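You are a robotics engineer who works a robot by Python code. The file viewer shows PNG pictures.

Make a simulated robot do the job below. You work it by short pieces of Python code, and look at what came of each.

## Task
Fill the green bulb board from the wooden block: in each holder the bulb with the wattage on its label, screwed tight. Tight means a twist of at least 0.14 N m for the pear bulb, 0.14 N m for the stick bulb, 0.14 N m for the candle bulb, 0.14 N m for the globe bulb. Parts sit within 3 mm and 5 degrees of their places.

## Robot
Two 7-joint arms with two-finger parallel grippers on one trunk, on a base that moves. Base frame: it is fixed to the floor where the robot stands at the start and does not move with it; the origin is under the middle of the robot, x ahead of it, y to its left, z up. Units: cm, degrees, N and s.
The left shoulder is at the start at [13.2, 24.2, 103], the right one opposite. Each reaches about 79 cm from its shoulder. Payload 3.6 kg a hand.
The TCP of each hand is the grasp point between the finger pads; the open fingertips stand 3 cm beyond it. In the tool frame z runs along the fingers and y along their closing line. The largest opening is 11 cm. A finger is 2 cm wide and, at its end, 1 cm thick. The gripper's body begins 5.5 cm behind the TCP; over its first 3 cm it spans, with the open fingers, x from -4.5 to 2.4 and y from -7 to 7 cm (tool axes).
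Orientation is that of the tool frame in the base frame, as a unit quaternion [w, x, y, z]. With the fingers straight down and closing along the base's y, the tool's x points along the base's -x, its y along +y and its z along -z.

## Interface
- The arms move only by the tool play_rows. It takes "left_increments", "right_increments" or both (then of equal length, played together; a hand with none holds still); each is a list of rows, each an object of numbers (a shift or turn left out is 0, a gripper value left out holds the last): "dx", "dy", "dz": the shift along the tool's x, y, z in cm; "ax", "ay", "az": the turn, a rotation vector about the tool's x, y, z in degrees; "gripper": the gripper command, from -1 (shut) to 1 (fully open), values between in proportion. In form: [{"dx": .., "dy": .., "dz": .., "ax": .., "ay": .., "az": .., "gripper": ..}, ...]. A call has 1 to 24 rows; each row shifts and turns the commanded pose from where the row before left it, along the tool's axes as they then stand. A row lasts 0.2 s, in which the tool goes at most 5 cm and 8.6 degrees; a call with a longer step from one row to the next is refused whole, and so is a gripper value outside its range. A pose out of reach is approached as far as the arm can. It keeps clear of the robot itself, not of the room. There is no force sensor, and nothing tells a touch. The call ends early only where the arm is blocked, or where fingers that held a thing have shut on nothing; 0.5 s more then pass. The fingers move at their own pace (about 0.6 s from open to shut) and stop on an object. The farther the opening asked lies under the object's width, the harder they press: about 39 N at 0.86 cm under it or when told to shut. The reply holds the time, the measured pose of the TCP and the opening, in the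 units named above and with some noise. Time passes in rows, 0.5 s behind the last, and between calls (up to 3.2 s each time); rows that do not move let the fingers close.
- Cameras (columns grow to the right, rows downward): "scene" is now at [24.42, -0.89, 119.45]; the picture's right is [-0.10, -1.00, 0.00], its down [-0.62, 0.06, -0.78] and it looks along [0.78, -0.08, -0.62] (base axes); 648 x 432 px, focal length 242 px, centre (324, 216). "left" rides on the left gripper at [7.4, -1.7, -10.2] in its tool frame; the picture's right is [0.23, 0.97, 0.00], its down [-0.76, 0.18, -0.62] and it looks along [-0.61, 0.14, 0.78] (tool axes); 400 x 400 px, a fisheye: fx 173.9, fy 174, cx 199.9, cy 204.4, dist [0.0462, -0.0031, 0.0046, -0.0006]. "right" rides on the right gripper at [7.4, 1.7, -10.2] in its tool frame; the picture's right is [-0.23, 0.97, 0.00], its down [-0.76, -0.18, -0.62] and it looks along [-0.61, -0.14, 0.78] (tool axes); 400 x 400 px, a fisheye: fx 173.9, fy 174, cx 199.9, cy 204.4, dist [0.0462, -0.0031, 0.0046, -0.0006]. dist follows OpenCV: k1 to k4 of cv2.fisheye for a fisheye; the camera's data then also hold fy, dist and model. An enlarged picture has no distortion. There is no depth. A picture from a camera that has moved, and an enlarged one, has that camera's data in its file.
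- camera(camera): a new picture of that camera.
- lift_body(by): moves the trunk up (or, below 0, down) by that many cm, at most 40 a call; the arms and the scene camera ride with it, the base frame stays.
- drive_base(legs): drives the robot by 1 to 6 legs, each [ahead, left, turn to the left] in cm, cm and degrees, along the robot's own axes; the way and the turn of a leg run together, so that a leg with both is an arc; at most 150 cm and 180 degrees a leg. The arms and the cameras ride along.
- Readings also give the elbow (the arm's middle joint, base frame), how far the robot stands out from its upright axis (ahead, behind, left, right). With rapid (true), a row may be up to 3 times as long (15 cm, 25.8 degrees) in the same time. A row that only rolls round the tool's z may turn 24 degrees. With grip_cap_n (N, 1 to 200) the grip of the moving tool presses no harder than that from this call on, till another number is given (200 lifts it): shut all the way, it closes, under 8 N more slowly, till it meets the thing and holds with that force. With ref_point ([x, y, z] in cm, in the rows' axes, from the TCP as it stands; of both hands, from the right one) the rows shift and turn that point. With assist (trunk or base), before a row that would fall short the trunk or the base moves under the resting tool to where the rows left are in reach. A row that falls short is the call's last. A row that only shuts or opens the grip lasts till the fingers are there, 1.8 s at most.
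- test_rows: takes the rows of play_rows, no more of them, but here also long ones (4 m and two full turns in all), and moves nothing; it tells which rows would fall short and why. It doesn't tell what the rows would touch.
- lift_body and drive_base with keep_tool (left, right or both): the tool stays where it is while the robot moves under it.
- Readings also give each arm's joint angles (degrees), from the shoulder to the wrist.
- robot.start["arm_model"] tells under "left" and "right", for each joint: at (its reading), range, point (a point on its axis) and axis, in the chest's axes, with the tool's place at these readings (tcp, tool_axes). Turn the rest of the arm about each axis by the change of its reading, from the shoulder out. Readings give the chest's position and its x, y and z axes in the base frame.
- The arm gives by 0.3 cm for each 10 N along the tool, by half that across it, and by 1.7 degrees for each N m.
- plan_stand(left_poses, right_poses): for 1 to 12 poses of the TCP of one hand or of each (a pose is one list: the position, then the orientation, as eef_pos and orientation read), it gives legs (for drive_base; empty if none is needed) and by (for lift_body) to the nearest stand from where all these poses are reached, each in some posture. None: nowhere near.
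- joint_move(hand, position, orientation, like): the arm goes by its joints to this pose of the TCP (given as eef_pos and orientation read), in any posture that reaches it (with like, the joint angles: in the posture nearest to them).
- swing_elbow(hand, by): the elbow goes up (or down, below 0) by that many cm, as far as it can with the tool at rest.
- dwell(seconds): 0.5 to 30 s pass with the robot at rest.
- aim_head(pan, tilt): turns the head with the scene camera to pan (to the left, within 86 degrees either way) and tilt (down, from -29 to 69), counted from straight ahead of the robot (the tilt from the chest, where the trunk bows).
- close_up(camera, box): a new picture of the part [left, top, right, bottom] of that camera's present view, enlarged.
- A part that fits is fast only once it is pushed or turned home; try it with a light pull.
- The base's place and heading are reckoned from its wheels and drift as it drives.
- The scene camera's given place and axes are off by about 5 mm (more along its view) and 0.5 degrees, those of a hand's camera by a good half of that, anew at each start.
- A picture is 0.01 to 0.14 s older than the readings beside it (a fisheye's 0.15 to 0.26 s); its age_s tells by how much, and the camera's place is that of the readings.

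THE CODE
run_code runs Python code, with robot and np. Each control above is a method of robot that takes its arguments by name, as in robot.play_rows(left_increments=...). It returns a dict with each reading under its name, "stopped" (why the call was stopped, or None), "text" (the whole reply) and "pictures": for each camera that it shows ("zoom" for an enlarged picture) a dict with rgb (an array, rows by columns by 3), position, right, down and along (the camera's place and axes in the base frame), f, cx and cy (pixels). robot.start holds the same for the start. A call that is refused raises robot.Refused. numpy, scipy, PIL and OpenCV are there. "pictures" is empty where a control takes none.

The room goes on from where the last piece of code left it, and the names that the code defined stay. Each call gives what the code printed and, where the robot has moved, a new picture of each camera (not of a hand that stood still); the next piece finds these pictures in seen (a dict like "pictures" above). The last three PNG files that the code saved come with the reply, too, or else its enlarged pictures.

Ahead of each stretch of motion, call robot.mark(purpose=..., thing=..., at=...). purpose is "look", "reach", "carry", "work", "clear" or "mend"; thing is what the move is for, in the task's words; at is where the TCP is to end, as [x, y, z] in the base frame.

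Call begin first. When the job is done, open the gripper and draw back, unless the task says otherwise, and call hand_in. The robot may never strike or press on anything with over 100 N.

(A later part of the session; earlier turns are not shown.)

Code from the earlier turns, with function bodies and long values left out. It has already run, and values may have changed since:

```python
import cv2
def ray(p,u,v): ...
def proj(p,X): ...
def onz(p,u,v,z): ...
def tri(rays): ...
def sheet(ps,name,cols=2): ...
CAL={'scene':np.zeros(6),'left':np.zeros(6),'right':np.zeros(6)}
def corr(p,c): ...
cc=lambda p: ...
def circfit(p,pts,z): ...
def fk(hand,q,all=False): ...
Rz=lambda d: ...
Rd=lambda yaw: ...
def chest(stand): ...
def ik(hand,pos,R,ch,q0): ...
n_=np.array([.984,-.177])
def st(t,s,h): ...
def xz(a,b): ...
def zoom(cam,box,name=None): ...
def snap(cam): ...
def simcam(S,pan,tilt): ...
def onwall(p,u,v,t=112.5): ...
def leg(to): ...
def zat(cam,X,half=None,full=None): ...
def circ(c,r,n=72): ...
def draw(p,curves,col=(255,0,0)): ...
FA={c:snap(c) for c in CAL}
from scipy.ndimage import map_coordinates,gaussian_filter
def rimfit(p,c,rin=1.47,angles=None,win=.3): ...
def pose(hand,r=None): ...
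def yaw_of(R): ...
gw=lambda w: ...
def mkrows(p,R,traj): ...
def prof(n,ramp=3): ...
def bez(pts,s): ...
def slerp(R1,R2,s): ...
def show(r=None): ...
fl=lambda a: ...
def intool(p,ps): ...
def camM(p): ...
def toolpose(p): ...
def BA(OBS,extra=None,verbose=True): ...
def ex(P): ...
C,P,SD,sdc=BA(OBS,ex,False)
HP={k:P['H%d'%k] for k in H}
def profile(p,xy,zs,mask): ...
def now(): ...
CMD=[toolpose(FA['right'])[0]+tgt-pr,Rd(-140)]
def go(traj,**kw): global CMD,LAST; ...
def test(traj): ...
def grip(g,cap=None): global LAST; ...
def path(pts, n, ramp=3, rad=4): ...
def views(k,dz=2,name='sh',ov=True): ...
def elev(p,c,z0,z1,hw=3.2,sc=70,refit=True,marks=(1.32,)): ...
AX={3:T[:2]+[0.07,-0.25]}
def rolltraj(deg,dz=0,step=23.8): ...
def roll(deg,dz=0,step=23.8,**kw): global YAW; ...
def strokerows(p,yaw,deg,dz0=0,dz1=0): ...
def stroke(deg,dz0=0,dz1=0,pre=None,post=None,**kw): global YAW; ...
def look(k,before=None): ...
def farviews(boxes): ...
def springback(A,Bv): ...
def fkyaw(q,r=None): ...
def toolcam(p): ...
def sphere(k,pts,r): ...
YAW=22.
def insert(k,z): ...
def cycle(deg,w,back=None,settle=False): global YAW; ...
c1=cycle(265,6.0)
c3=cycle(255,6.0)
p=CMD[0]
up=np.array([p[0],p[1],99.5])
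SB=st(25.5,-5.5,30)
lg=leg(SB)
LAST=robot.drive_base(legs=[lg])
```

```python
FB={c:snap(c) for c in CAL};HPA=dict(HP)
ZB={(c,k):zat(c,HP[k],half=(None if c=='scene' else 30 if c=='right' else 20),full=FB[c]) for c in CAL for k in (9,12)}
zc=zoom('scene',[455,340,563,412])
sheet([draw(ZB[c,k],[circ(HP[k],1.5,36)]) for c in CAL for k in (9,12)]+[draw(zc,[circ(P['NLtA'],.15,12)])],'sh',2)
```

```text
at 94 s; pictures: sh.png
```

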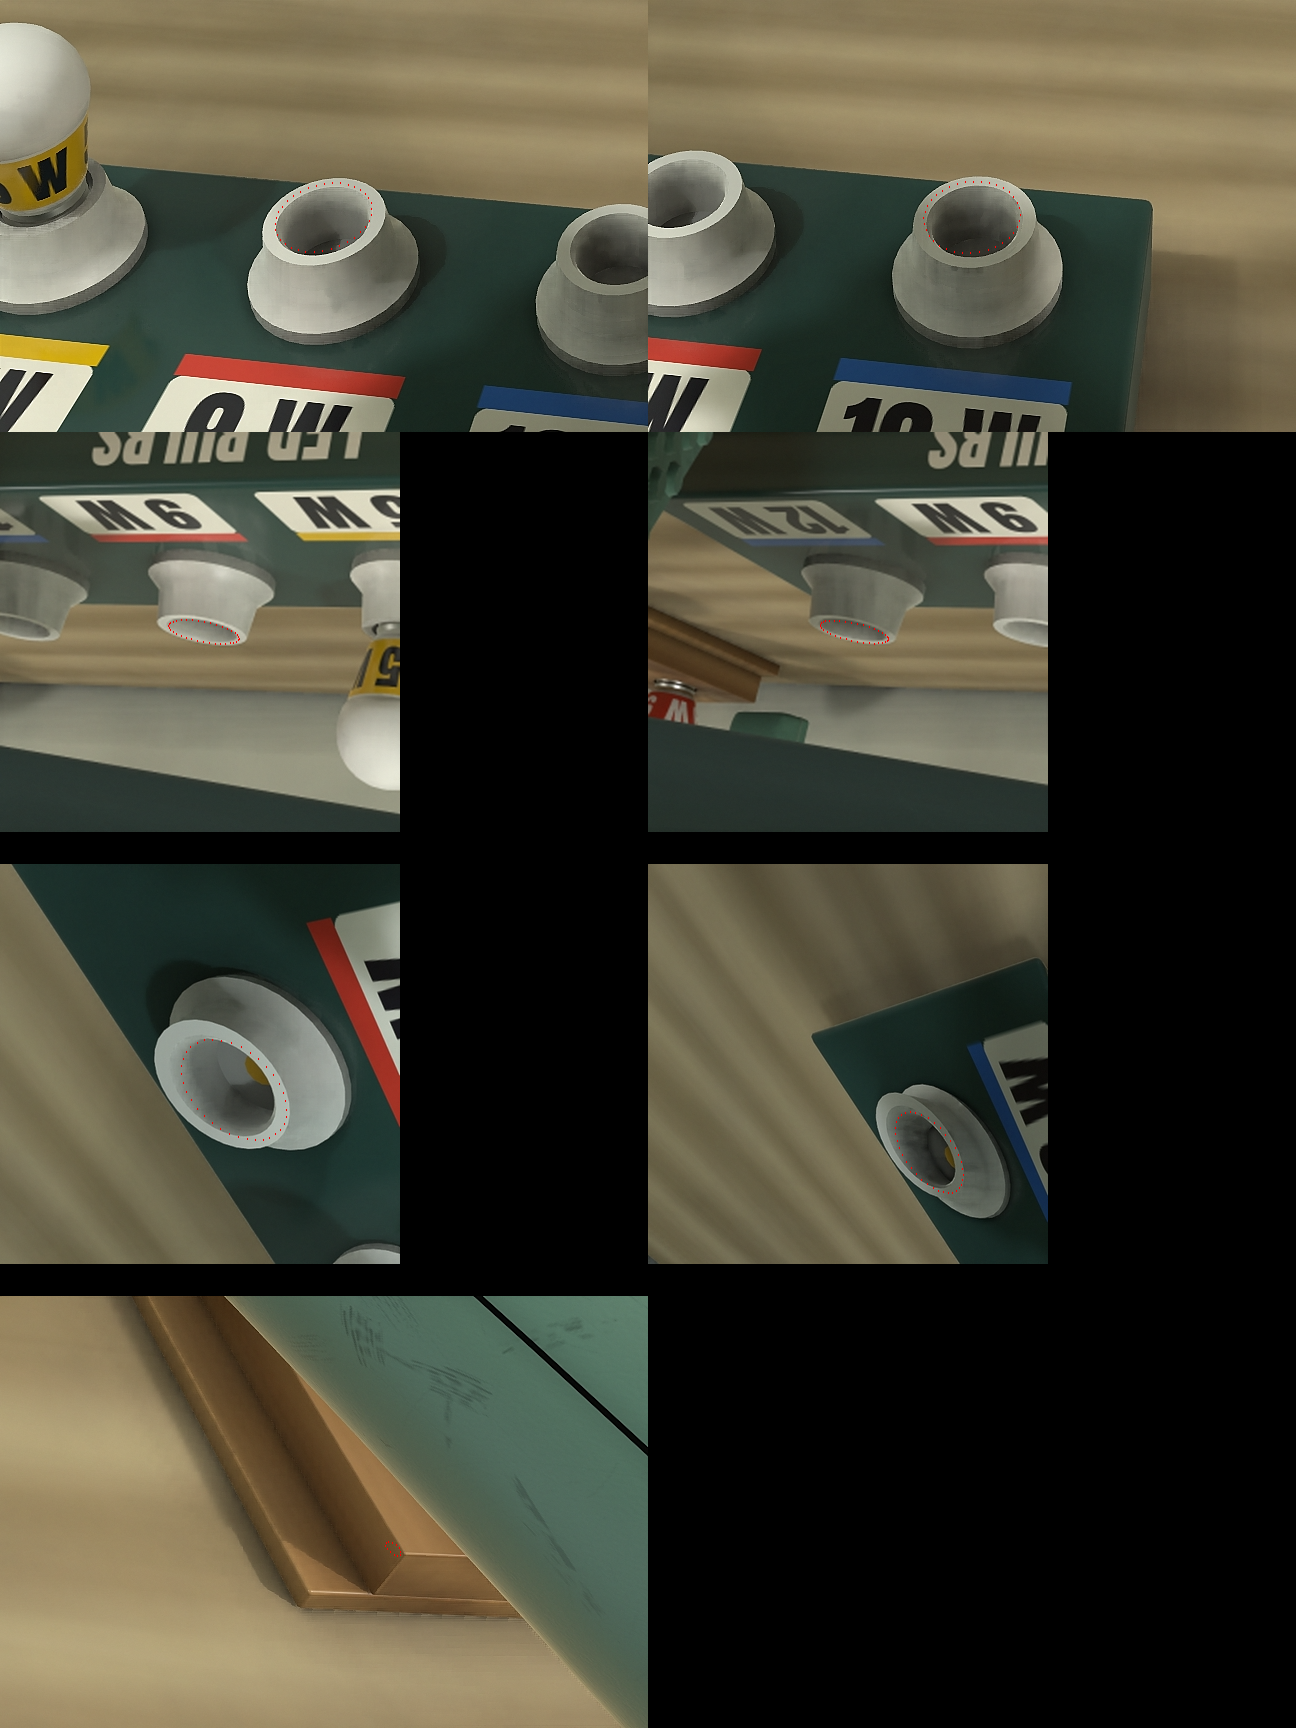

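```python
for k in (9,12):
    o=[rimfit(ZB[c,k],HP[k],1.5)[0] for c in CAL];print(k,HPA[k],o)
    HP[k]=o[0]
print(onz(cc(zc),405,259,P['NLtA'][2])-P['NLtA'])
y,pf=fkyaw(LAST['right_joint angles'])
CMD=[(pf+[.1,.03,-.15]+pose('right')[0]+now()[0])/3,Rd(y)];YAW=y;print(CMD[0],YAW)
G=np.array([99.75,-41.25,89.0]);T=G+[0,0,6]
N=19;s=prof(N,4);p=CMD[0]
pp=[bez([p,[88,-5,100],[99.5,-22,99],T+[0,4,2.5],T],x) for x in s]
yw=YAW+(-8-YAW)*np.r_[prof(N-2,3),1,1]
traj=[(q,Rd(y)) for q,y in zip(pp,yw)]+[(T,Rd(-8))]
print(np.c_[np.array(pp),yw,np.array(pp)[:,:2]@n_],np.linalg.norm(np.diff(pp,axis=0),axis=1).max());test(traj+[(G,Rd(-8))])
```

```text
9 [82.115  6.675 87.466] [array([81.926,  6.615, 87.466]), array([81.955,  6.699, 87.466]), array([82.368,  6.482, 87.466])]
12 [80.463 -2.666 87.478] [array([80.266, -2.748, 87.478]), array([80.213, -2.518, 87.478]), array([80.728, -2.957, 87.478])]
[-0.156 -0.171  0.   ]
[68.827 12.721 99.418] 83.43
[[ 70.014  11.615  99.452  81.398  66.838]
 [ 72.32    9.408  99.507  77.335  69.497]
 [ 75.602   6.118  99.556  71.239  73.309]
 [ 79.64    1.772  99.566  65.144  78.053]
 [ 83.284  -2.515  99.515  59.049  82.397]
 [ 86.528  -6.728  99.408  52.953  86.334]
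 [ 89.372 -10.849  99.25   46.858  89.863]
 [ 91.823 -14.855  99.044  40.763  92.983]
 [ 93.891 -18.722  98.793  34.667  95.702]
 [ 95.592 -22.423  98.499  28.572  98.032]
 [ 96.949 -25.927  98.163  22.477  99.987]
 [ 97.989 -29.199  97.788  16.381 101.589]
 [ 98.744 -32.203  97.372  10.286 102.864]
 [ 99.251 -34.898  96.918   4.191 103.84 ]
 [ 99.554 -37.242  96.423  -1.905 104.553]
 [ 99.702 -39.187  95.886  -5.968 105.043]
 [ 99.742 -40.356  95.456  -8.    105.289]
 [ 99.749 -40.984  95.155  -8.    105.408]
 [ 99.75  -41.25   95.     -8.    105.455]] 5.932775751450826
every row is in reach
at 94 s; pictures: scene
```

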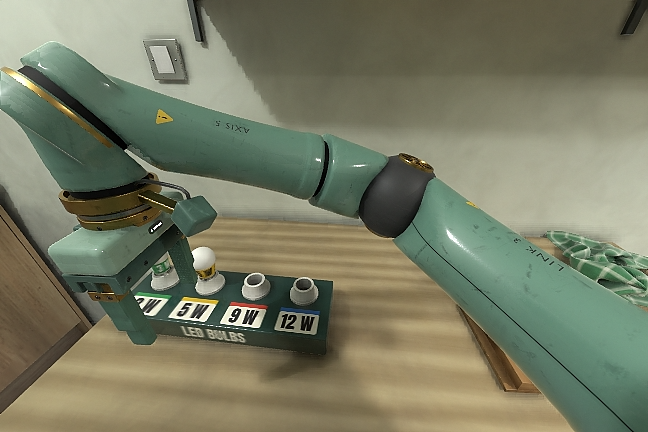

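```python
q=cc(FA['scene'])
for uv in [(40,185),(22,150),(93,305)]:
    o,d=ray(q,*uv);c=np.array([83.83,16.07]);k=(c-o[:2])@d[:2]/(d[:2]@d[:2]);X=o+k*d;print('wrist r',np.linalg.norm(X[:2]-c),X[2])
zw=zoom('scene',[300,200,408,272],'w')
g=zw['rgb'].astype(float);
for u in (100,250):
    col=gaussian_filter((g[:,u-8:u+8,0]-g[:,u-8:u+8,2]).mean(1),1.5);v=np.gradient(col).argmax();X=onz(cc(zw),u,v,80.15);print(v,X,X[:2]@n_)
```

```text
wrist r 4.1881194111568165 113.99987062485025
wrist r 3.9959993072921667 116.58652127164066
wrist r 5.600926788361995 102.22806832118209
136 [113.746  -5.817  80.15 ] 112.95548492111163
146 [112.339 -13.737  80.15 ] 112.97260978937541
at 94 s; pictures: w.png
```

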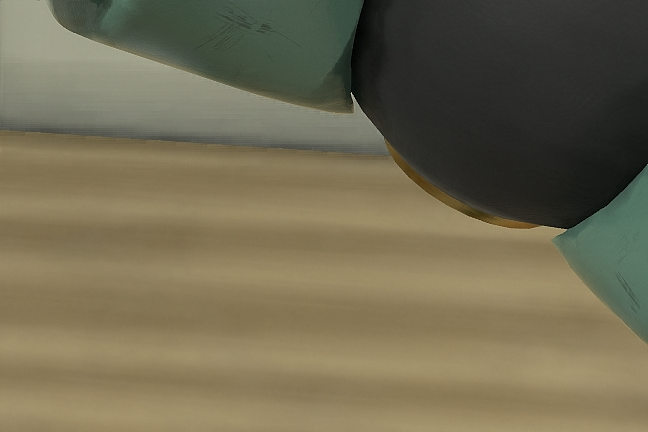

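```python
N=23;s=prof(N,4);p=CMD[0]
pp=[bez([p,[88,-5,100],[99.5,-22,99],T+[0,4,2.5],T],x) for x in s]
yw=YAW+(-8-YAW)*np.r_[prof(N-3,3),1,1,1]
traj=[(q,Rd(y)) for q,y in zip(pp,yw)]+[(T,Rd(-8))]
t_=robot.test_rows(right_increments=mkrows(*CMD,traj))['text'];print(t_);assert 'every row' in t_
robot.mark(purpose='reach',thing='pear bulb (9 W)',at=fl(G))
go(traj);YAW=-8.;print(fkyaw(LAST['right_joint angles']),now()[0])
a3=zat('scene',[96,-41,88.5]);c3=zoom('right',[135,100,265,230]);c4=zoom('right',[130,20,260,150]);sheet([a3,c3,c4],'sh')
```

```text
every row is in reach
t 98.6 stop None p [ 99.59 -41.2   95.38] yaw -8.02 tilt [0.24 0.1 ] w 7.57 q [118.4, 53.2, -82.8, 43.8, -145.5, 132.3, 148.8] chest [34.72, -5.68, 103.67]
(np.float64(-7.94), array([ 99.681, -41.304,  95.313])) [ 99.84  -41.192  95.29 ]
at 99 s; pictures: scene, right, sh.png
```

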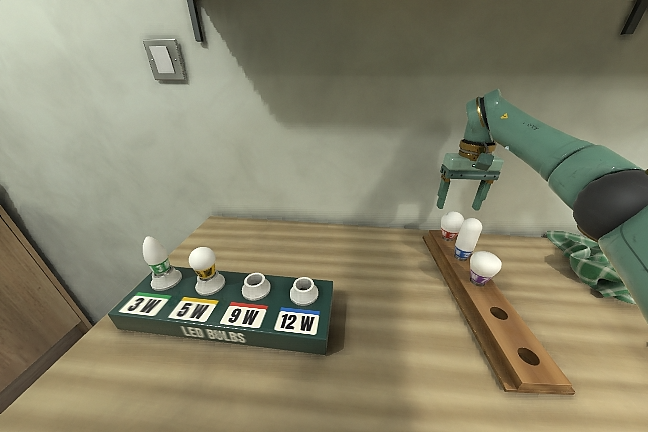

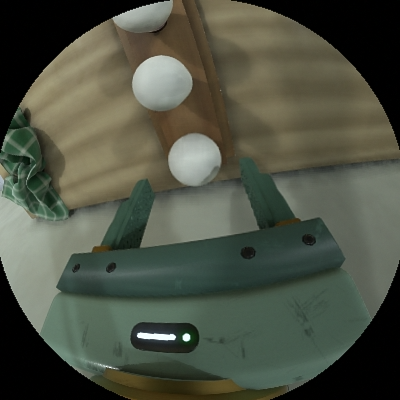

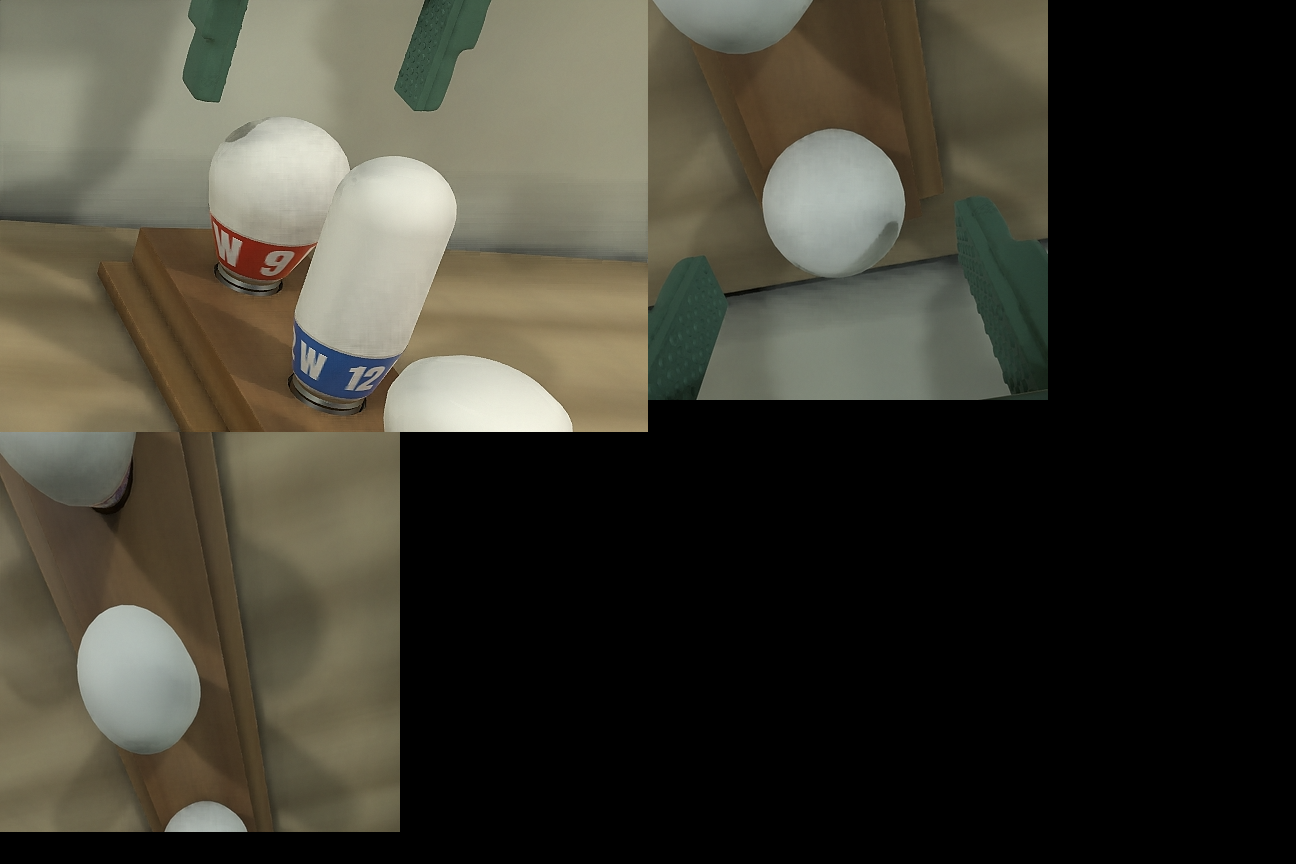

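```python
act=(fkyaw(LAST['right_joint angles'])[1]+[.05,.03,-.1]+pose('right')[0]+now()[0])/3
def worldcam(p,t,R):
    q=toolcam(p);q['position']=t+R@q['position']
    for k in('right','down','along'): q[k]=R@q[k]
    return q
for nm,hp,hpts,spts in (('pear',c3,[(115,203),(257,203),(186,277),(135,256),(236,256)],[(209,185),(222,143),(285,117),(325,130),(350,168),(250,123)]),
                        ('stick',c4,[(77,245),(127,173),(200,256),(148,322),(175,200),(100,301)],[(334,192),(355,167),(395,156),(435,170),(457,208)])):
    kh=worldcam(hp,act,Rd(-8));ks=cc(a3)
    x1,d1=sphere(kh,hpts,1);x2,d2=sphere(ks,spts,1);X,e=tri([(kh['position'],d1),(ks['position'],d2)])
    L1_=np.linalg.norm(X-kh['position'])
    print(nm,X,e,'r',L1_/np.linalg.norm(x1-kh['position']),np.linalg.norm(X-ks['position'])/np.linalg.norm(x2-ks['position']),'on hand ray',kh['position']+d1*L1_)
print(act,CMD[0])
print(circfit(cc(a3),[(215,270),(228,286),(250,294),(272,294),(283,284)],P['NRtA'][2]),circfit(cc(a3),[(288,382),(298,399),(325,413),(352,415),(367,403)],P['NRtA'][2]))
```

```text
pear [ 99.927 -41.335  87.808] [np.float64(0.0015180841260474488), np.float64(0.0015180841260210589)] r 2.811418824916722 2.7603946864750752 on hand ray [ 99.928 -41.334  87.808]
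stick [ 91.819 -40.546  91.496] [np.float64(0.04014737082428473), np.float64(0.040147370824292136)] r 2.1047178115038476 2.026215001650444 on hand ray [ 91.798 -40.579  91.504]
[ 99.72  -41.222  95.294] [ 99.75 -41.25  95.  ]
[ 99.726 -41.193   1.411] [ 91.717 -40.441   1.439]
at 99 s; pictures: none, as the robot has not moved
```

```python
G=np.array([99.9,-41.32,88.5]);p=CMD[0]
go([(bez([p,G+[0,0,4],G+[0,0,2],G],s),Rd(-8)) for s in prof(5,2)]+[(G,Rd(-8),-1)]);print(fkyaw(LAST['right_joint angles']))
a3=zat('scene',[96,-41,88.5]);c3=zoom('right',[135,125,265,255]);sheet([a3,c3],'sh')
```

```text
t 101.7 stop None p [ 99.99 -41.39  88.7 ] yaw -7.91 tilt [-0.13 -0.22] w 5.33 q [107.8, 55.1, -77.1, 47.1, -141.5, 123.1, 155.9] chest [34.73, -5.68, 103.67]
(np.float64(-8.01), array([ 99.935, -41.419,  88.685]))
at 102 s; pictures: scene, right, sh.png
```

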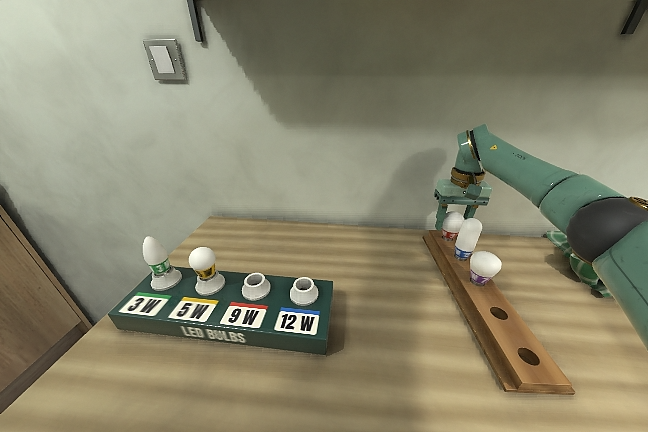

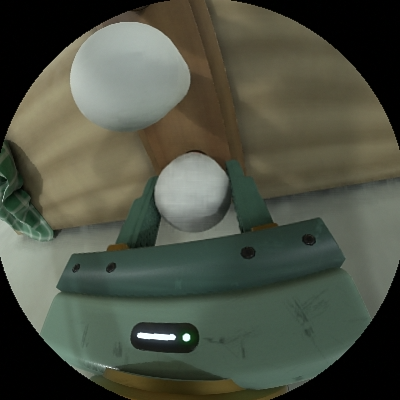

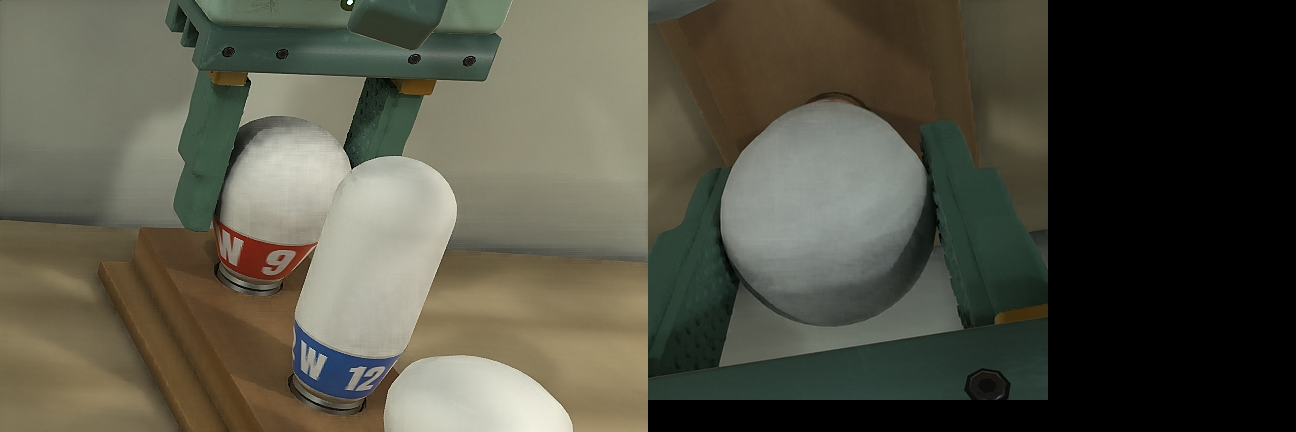

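```python
AX[9]=HP[9][:2]+[0.07,-0.15];T=np.array([*AX[9],96.5])
U=G+[-1.8,5.5,9.8]
p1,_=path([G,G+[0,0,9],U],6,2,[(5.5,5.5)])
p2,_=path([U,T+[0,0,2.2],T],23,5,[(5,2)]);p2=np.r_[p2,[T]]
yw=-8+180*np.r_[prof(23,2),1]
t1=[(q,Rd(-8)) for q in p1];t2=[(q,Rd(y)) for q,y in zip(p2,yw)]
corners=np.array([[x,y,0] for x in(-4.5,2.4) for y in(-7,7)]+[[10.5,2,0]])
print('max t',np.round([((q+corners@R.T)[:,:2]@n_).max() for q,R in t1+t2],1),np.linalg.norm(np.diff(np.r_[[G],p1,p2],axis=0),axis=1).max())
t_=robot.test_rows(right_increments=mkrows(*CMD,t1+t2[::2]))['text'];print(t_);assert 'every row' in t_
assert max(((q+corners@R.T)[:,:2]@n_).max() for q,R in t1+t2)<111.3
robot.mark(purpose='carry',thing='pear bulb (9 W)',at=fl([*AX[9],93.8]))
go(t1);go(t2);YAW=172.;print(fkyaw(LAST['right_joint angles']))
vs=views(9);E=[elev(v,HP[9],84,96) for v in vs[:2]];sheet(E,'sh2')
```

```text
max t [110.4 110.4 110.1 109.4 108.2 107.6 107.9 108.2 108.2 107.8 107.  106.
 104.9 103.6 102.1 100.5  98.7  97.5  96.4  95.2  93.8  92.2  90.5  90.3
  90.   89.8  89.8  90.   90.1  90.1] 2.6173426804461357
every row is in reach
t 103.5 stop None p [ 98.06 -35.74  98.35] yaw -7.91 tilt [-0.13 -0.22] w 5.33 q [121.8, 52.6, -84.0, 54.2, -146.8, 139.5, 155.2] chest [34.73, -5.68, 103.66]
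t 108.7 stop None p [81.84  6.39 96.59] yaw 171.85 tilt [0.01 0.11] w 5.33 q [123.5, 11.7, -90.2, 71.3, -117.7, 120.2, 46.8] chest [34.73, -5.66, 103.66]
(np.float64(171.95), array([81.824,  6.371, 96.717]))
 rim scene [81.937  6.601 87.466] 1.489 69
 right in scene is [ 0.32  -0.947] slope 0.93
 rim left [82.026  6.606 87.466] 1.469 75
 right in left is [-0.67  -0.742] slope 0.29
at 109 s; pictures: scene, right, sh.png, sh2.png
```

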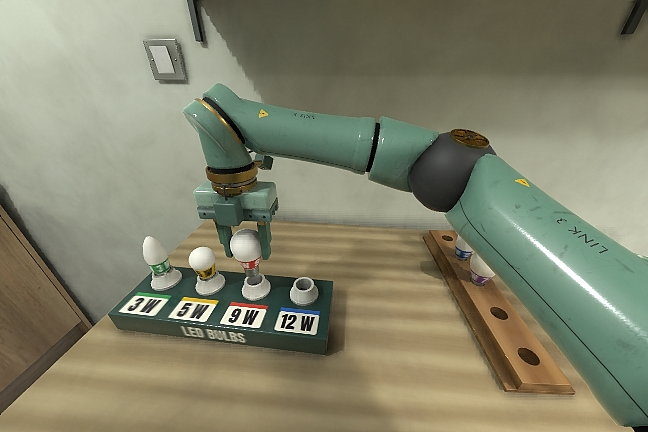

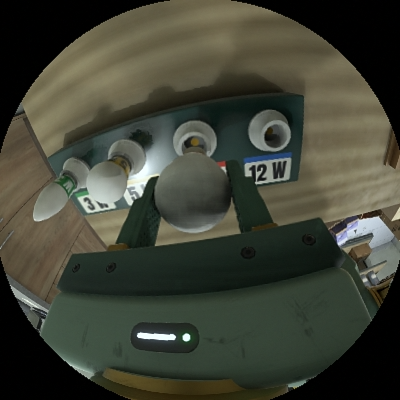

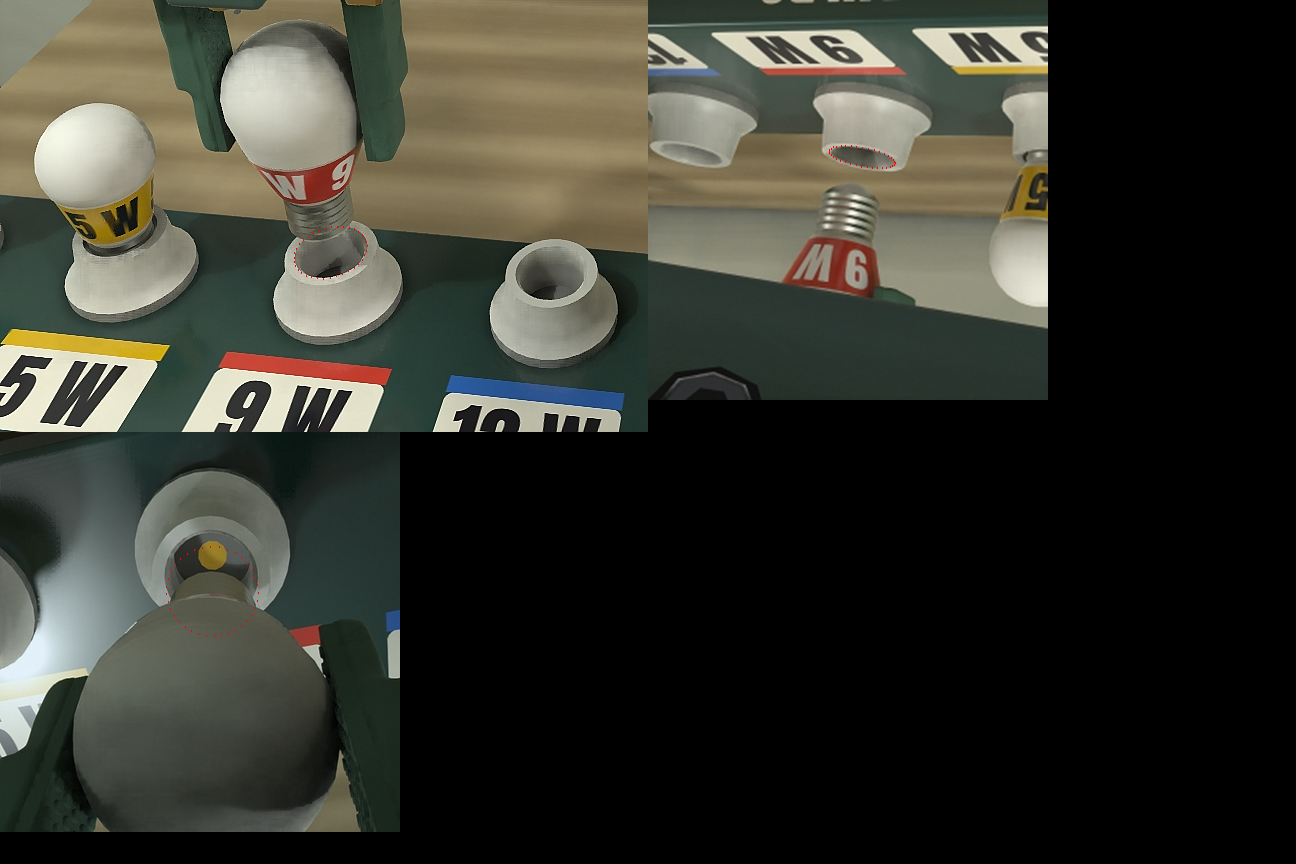

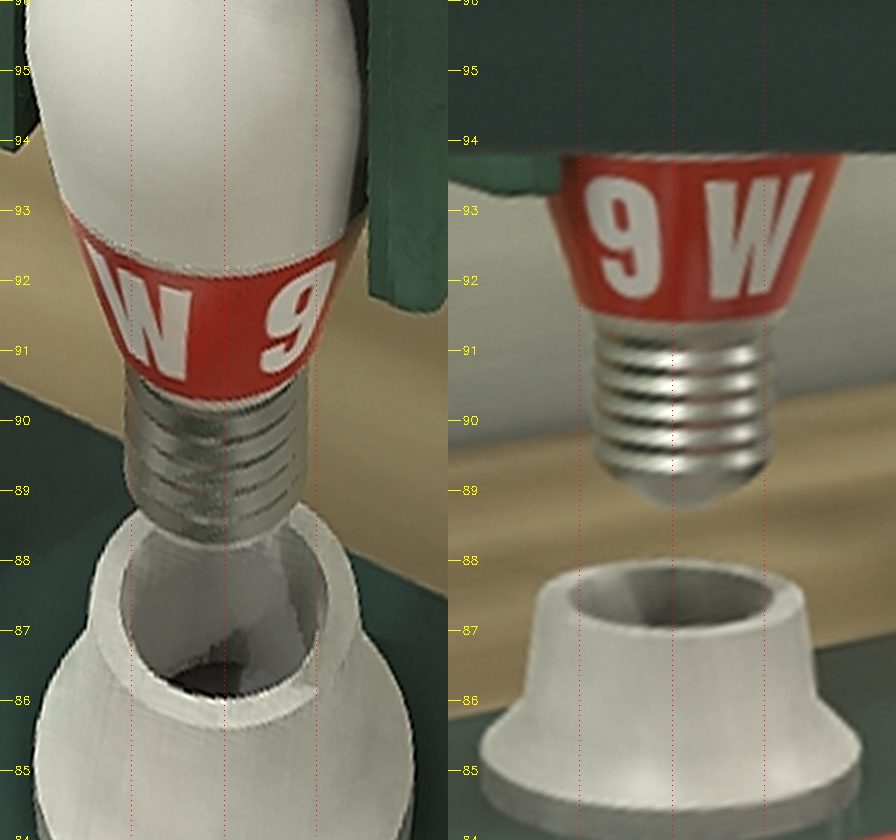

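```python
k=toolcam(vs[2])
for nm,u,v,z in(('candle',214,153,6.15),('globe',212,156,6.25),('pear',213,140,7.15)):
    X=onz(k,u,v,z);print(nm,X,np.hypot(*X[:2]))
t,R=now();o=rimfit(vs[2],HP[9]+[.4,0,0],1.5,angles=np.arange(-80,70,3));print(o,t,R.T@(o[0]-t))
```

```text
candle [1.377 0.386 6.15 ] 1.4301454814648016
globe [1.272 0.301 6.25 ] 1.306910235937763
pear [1.39  0.343 7.15 ] 1.4320401244193905
(array([82.467,  6.348, 87.466]), np.float64(1.3723466441416865), 50, np.float64(0.01325726285115958), array([213.974, 143.02 ])) [81.894  6.542 96.612] [0.613 0.146 9.144]
at 109 s; pictures: none, as the robot has not moved
```

```python
AX[9]=AX[9]+[.3,-.03]
insert(9,93.75)
zz=fkyaw(LAST['right_joint angles'])[1];print(zz);assert zz[2]<94.5
robot.mark(purpose='work',thing='pear bulb (9 W)',at=fl([*AX[9],92.8]))
e0=elev(zat('scene',HP[9]+[0,0,2]),HP[9],85,95,refit=False,sc=60)
stroke(124,0,0);print(fkyaw(LAST['right_joint angles']))
vs=look(9,e0)
```

```text
t 109.9 stop None p [82.17  6.5  94.09] yaw 171.74 tilt [ 0.11 -0.01] w 5.33 q [120.5, 12.3, -90.5, 72.4, -118.7, 117.6, 48.6] chest [34.6, -5.72, 103.74]
[82.114  6.239 94.178]
 right in scene is [ 0.319 -0.948] slope 0.93
t 111.7 stop None p [82.2   6.39 94.02] yaw 48.31 tilt [0. 0.] w 5.33 q [111.6, 11.2, -76.3, 72.3, -139.6, 132.2, 163.8] chest [34.61, -5.73, 103.78]
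  cmd yaw 48.0 cam yaw 48.47 cam p [82.292  6.626 93.996] cmd [82.296  6.435 93.75 ]
(np.float64(48.43), array([82.139,  6.291, 94.042]))
 right in scene is [ 0.319 -0.948] slope 0.93
 right in left is [-0.671 -0.741] slope 0.29
at 112 s; pictures: scene, right, sh.png
```

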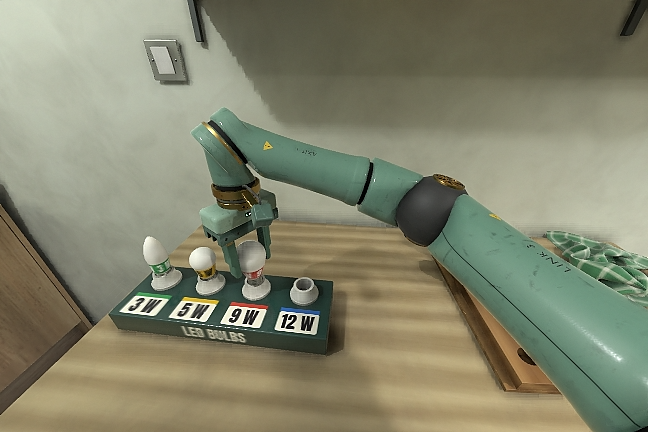

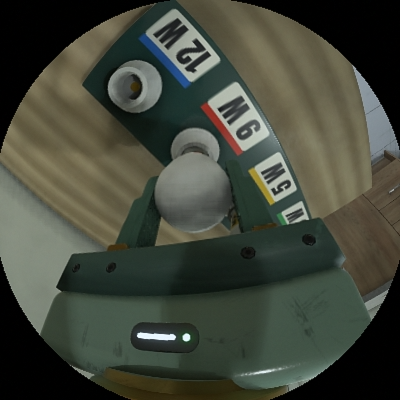

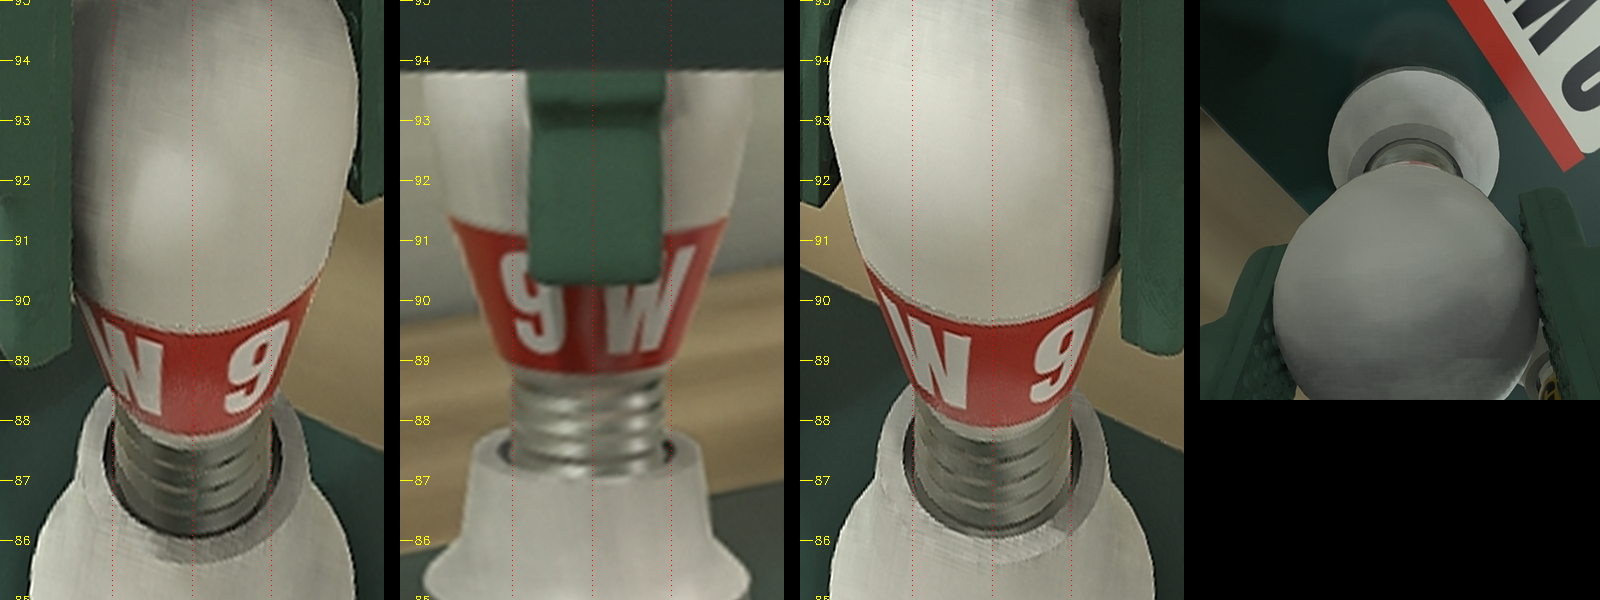

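```python
def es(k): return elev(zat('scene',HP[k]+[0,0,2]),HP[k],85,95,refit=False,sc=60)
EE=[es(9)]
for i in range(2):
    c1=cycle(330,6.8);EE.append(es(9))
    if c1[2]>.5: break
sheet(EE,'sh',4)
```

```text
right in scene is [ 0.319 -0.948] slope 0.93
t 116.8 stop None p [82.25  6.38 93.86] yaw 17.95 tilt [-0.02  0.11] w 5.33 q [129.3, 11.0, -105.1, 72.4, -99.8, 104.5, -153.6] chest [34.71, -5.58, 103.73]
  cmd yaw 18.0 cam yaw 18.13 cam p [82.351  6.515 93.89 ] cmd [82.296  6.435 93.75 ]
t 120.4 stop None p [82.22  6.53 93.46] yaw 48.16 tilt [0.1  0.05] w 5.33 q [112.1, 11.6, -77.6, 73.0, -137.6, 130.4, 165.7] chest [34.72, -5.54, 103.69]
  cmd yaw 48.0 cam yaw 48.05 cam p [82.224  6.559 93.55 ] cmd [82.296  6.435 93.42 ]
  LAG 0.11 [82.129  6.441 93.63 ]
 right in scene is [ 0.319 -0.948] slope 0.93
t 125.7 stop None p [82.32  6.49 93.49] yaw 18.06 tilt [0. 0.] w 5.33 q [128.8, 11.1, -105.4, 72.8, -99.9, 103.7, -153.1] chest [34.68, -5.66, 103.78]
  cmd yaw 18.0 cam yaw 18.09 cam p [82.347  6.506 93.377] cmd [82.296  6.435 93.42 ]
t 129.3 stop None p [82.14  6.45 93.21] yaw 47.65 tilt [-0.06 -0.15] w 5.32 q [111.5, 11.4, -77.6, 72.6, -138.0, 130.3, 165.9] chest [34.68, -5.68, 103.73]
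  cmd yaw 48.0 cam yaw 47.8 cam p [82.307  6.564 93.052] cmd [82.296  6.435 93.09 ]
  LAG -0.33 [82.208  6.345 93.243]
 right in scene is [ 0.32  -0.947] slope 0.93
at 129 s; pictures: scene, right, sh.png
```

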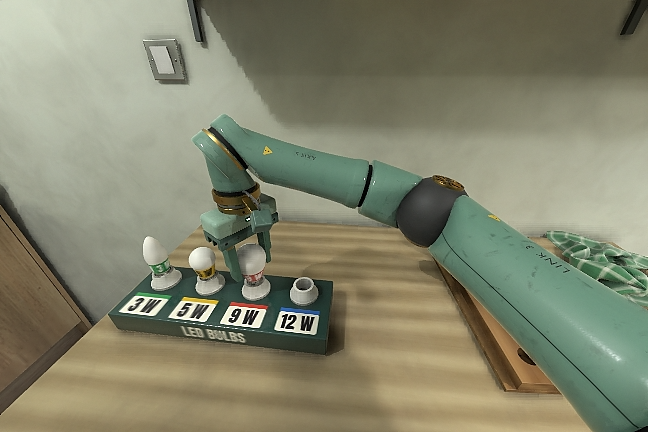

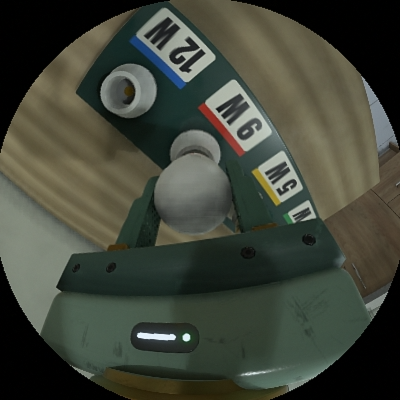

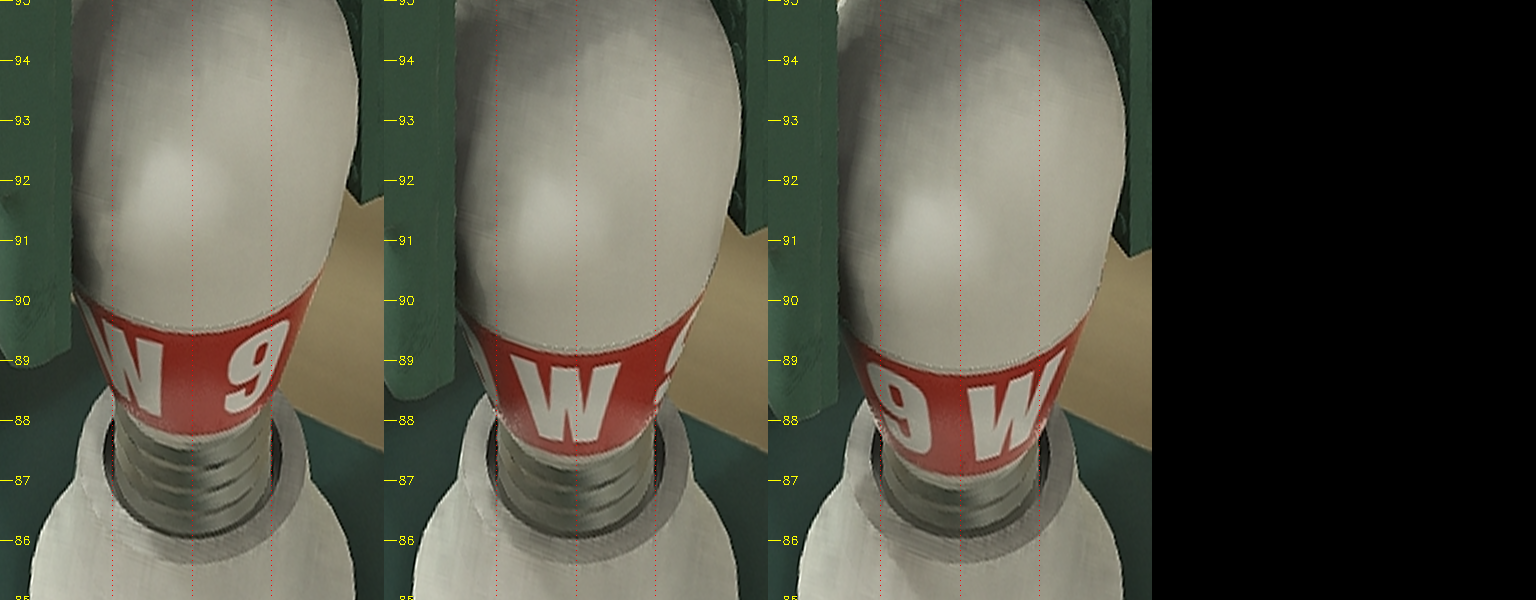

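```python
c1=cycle(330,6.8);sheet([EE[-1],es(9),e0,es(5)],'sh',4)
```

```text
t 134.5 stop None p [82.09  6.41 93.2 ] yaw 18.06 tilt [0. 0.] w 5.32 q [128.8, 11.0, -105.7, 72.9, -99.6, 103.3, -152.8] chest [34.74, -5.69, 103.62]
  cmd yaw 18.0 cam yaw 18.15 cam p [82.33   6.535 93.094] cmd [82.296  6.435 93.09 ]
t 138.2 stop None p [82.2   6.57 92.81] yaw 48.57 tilt [-0.1  -0.05] w 5.32 q [111.1, 11.6, -77.6, 73.0, -137.7, 129.5, 165.6] chest [34.69, -5.57, 103.77]
  cmd yaw 48.0 cam yaw 48.61 cam p [82.278  6.573 92.903] cmd [82.296  6.435 92.76 ]
  LAG 0.63 [82.205  6.499 92.977]
 right in scene is [ 0.32  -0.947] slope 0.93
 right in scene is [ 0.503 -0.864] slope 0.81
at 138 s; pictures: scene, sh.png
```

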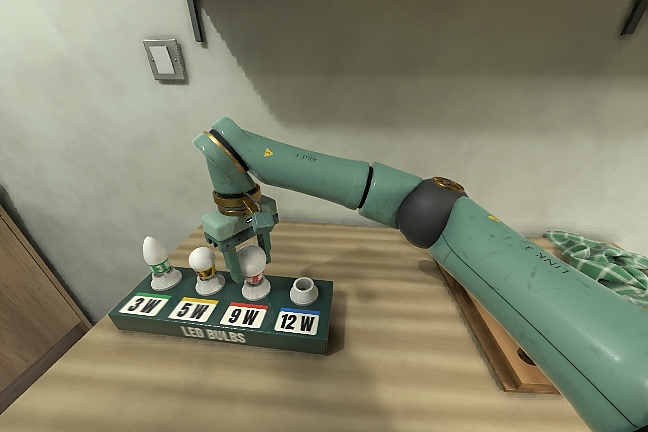

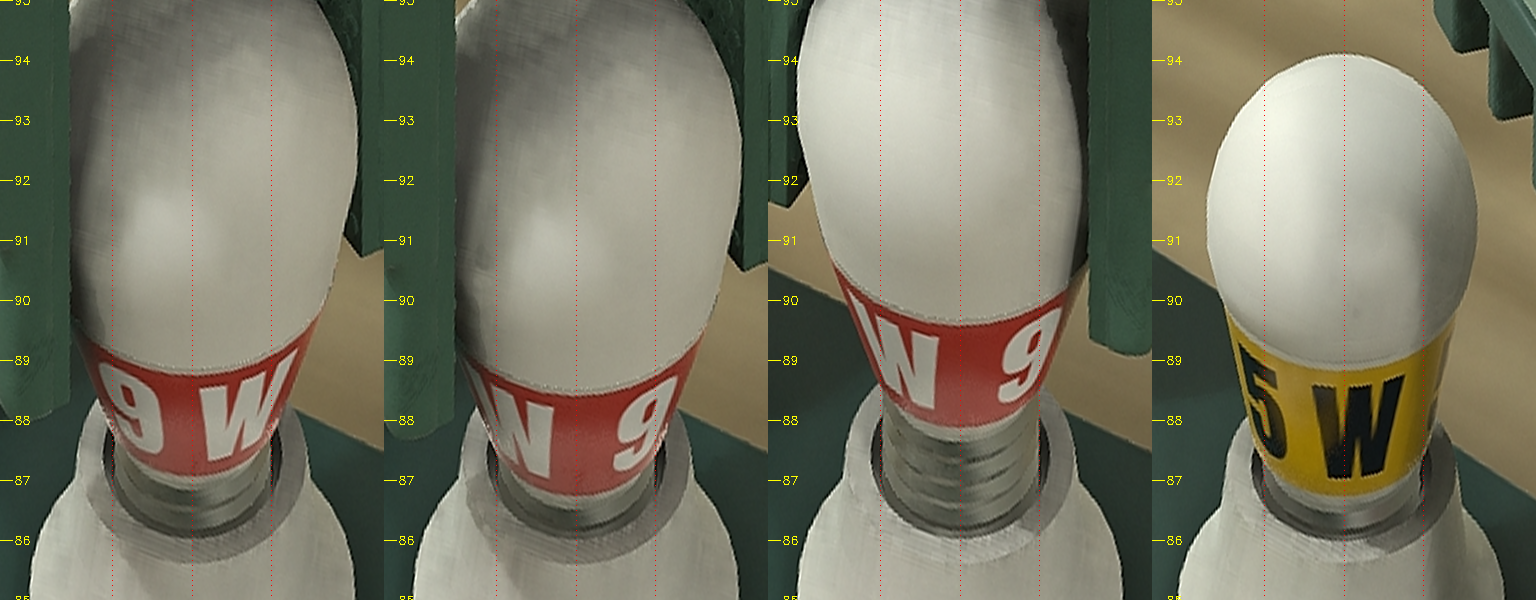

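```python
G=np.array([91.8,-40.53,90.5]);p=CMD[0]
robot.mark(purpose='clear',thing='pear bulb (9 W)',at=fl([p[0],p[1],101]))
grip(gw(6.8));print(fkyaw(LAST['right_joint angles']))
pp,s=path([p,[p[0],p[1],102.5],G+[0,0,10.5],G],21,4,[(3,6),(8,3.3)])
yw=48-18*np.r_[0,0,0,0,prof(13,3),1,1,1,1]
traj=[(q,Rd(y)) for q,y in zip(pp,yw)]+[(G,Rd(30))]
print(pp[:7],pp[-7:]);t_=robot.test_rows(right_increments=mkrows(*CMD,traj))['text'];print(t_);assert 'every row' in t_
robot.mark(purpose='reach',thing='stick bulb (12 W)',at=fl(G))
go(traj);YAW=30.;print(fkyaw(LAST['right_joint angles']))
a2=zat('scene',G);c2=zoom('right',[125,125,265,265]);k=toolcam(c2);im=c2['rgb'].copy()
for z,r_ in((-.9,2.0),(4,2.0),(7.85,1.42)):
    for u,v in proj(k,circ([0,0,z],r_,48)): cv2.circle(im,(int(u),int(v)),1,(255,0,0),-1)
sheet([a2,dict(rgb=im)],'sh')
```

```text
t 138.7 stop None p [82.19  6.33 92.76] yaw 48.05 tilt [-0.15  0.06] w 6.82 q [110.9, 11.7, -77.5, 73.3, -137.8, 129.6, 166.2] chest [34.67, -5.56, 103.77]
(np.float64(48.15), array([82.089,  6.463, 92.877]))
[[ 82.296   6.435  93.661]
 [ 82.296   6.435  95.462]
 [ 82.296   6.435  98.163]
 [ 82.496   5.447 101.421]
 [ 83.18    2.067 102.301]
 [ 83.894  -1.462 102.248]
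 [ 84.609  -4.991 102.135]] [[ 90.321 -33.223 101.227]
 [ 91.03  -36.726 100.816]
 [ 91.67  -39.887  99.333]
 [ 91.8   -40.53   95.903]
 [ 91.8   -40.53   93.202]
 [ 91.8   -40.53   91.401]
 [ 91.8   -40.53   90.5  ]]
every row is in reach
t 143.2 stop None p [ 91.7  -40.71  90.77] yaw 30.02 tilt [-0.19 -0.17] w 6.82 q [121.2, 72.8, -94.9, 81.1, -129.3, 121.6, 135.8] chest [34.71, -5.51, 103.69]
(np.float64(30.0), array([ 91.661, -40.564,  90.728]))
at 143 s; pictures: scene, right, sh.png
```

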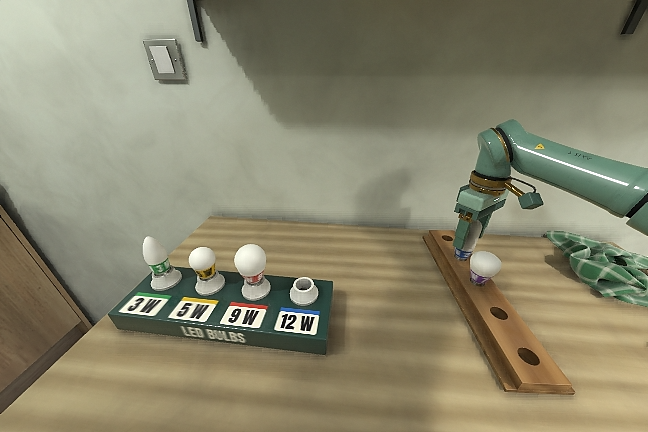

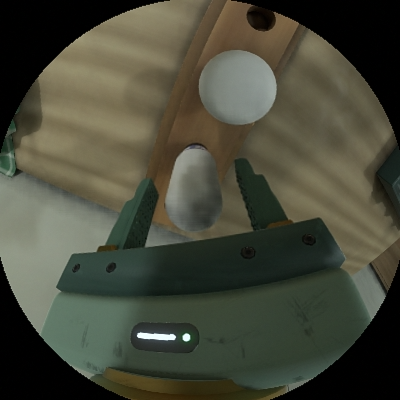

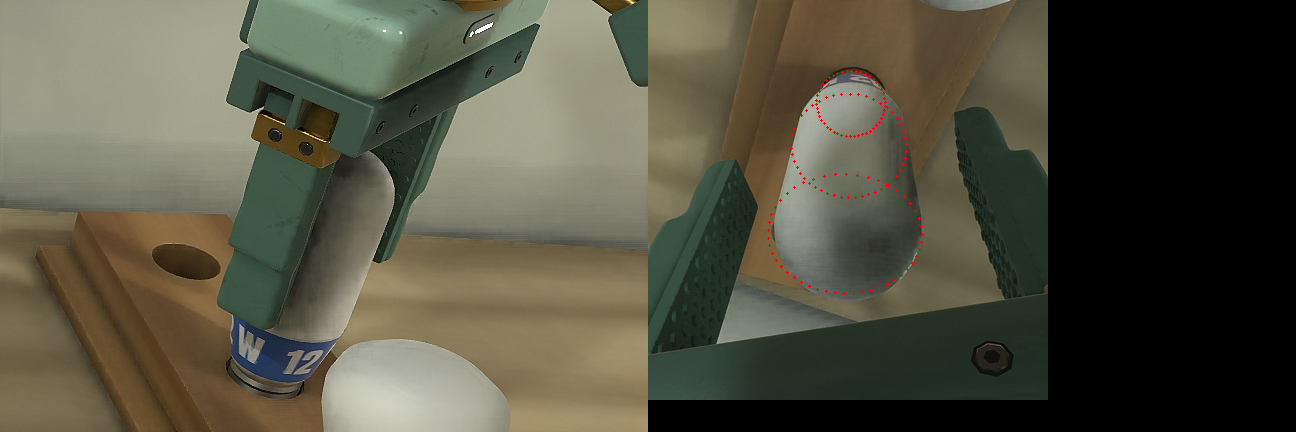

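```python
grip(-1);assert 3.3<LAST['right_grip_width']<4.3
AX[12]=AX[9]+(HP[12]-HP[9])[:2];T=np.array([*AX[12],98.5])
pp,s=path([G,G+[0,0,10],T+[0,0,2],T],23,4,[(6,6),(5,1.8)]);pp=np.r_[pp,[T]]
yw=30+144*np.r_[0,0,0,prof(20,3),1]
traj=[(q,Rd(y)) for q,y in zip(pp,yw)]
t_=robot.test_rows(right_increments=mkrows(*CMD,traj))['text'];print(t_);assert 'every row' in t_
assert max(((q+corners@R.T)[:,:2]@n_).max() for q,R in traj)<110
robot.mark(purpose='carry',thing='stick bulb (12 W)',at=fl([*AX[12],95.8]))
go(traj);YAW=174.;print(fkyaw(LAST['right_joint angles']))
vs=views(12);E=[elev(v,HP[12],84,96) for v in vs[:2]];sheet(E,'sh2')
```

```text
t 145.2 stop None p [ 91.61 -40.56  90.76] yaw 30.13 tilt [ 0.25 -0.05] w 3.77 q [121.1, 73.0, -94.6, 81.7, -129.4, 121.4, 136.3] chest [34.71, -5.51, 103.69]
every row is in reach
t 150.3 stop None p [80.56 -3.02 98.64] yaw 173.81 tilt [-0.13 -0.22] w 3.77 q [128.6, 28.8, -91.9, 90.7, -113.4, 121.1, 46.8] chest [34.71, -5.49, 103.69]
(np.float64(173.81), array([80.622, -2.84 , 98.778]))
 rim scene [80.27  -2.767 87.478] 1.486 75
 right in scene is [ 0.068 -0.998] slope 1.03
 rim left [80.257 -2.683 87.478] 1.445 72
 right in left is [-0.755 -0.656] slope 0.27
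at 150 s; pictures: scene, right, sh.png, sh2.png
```

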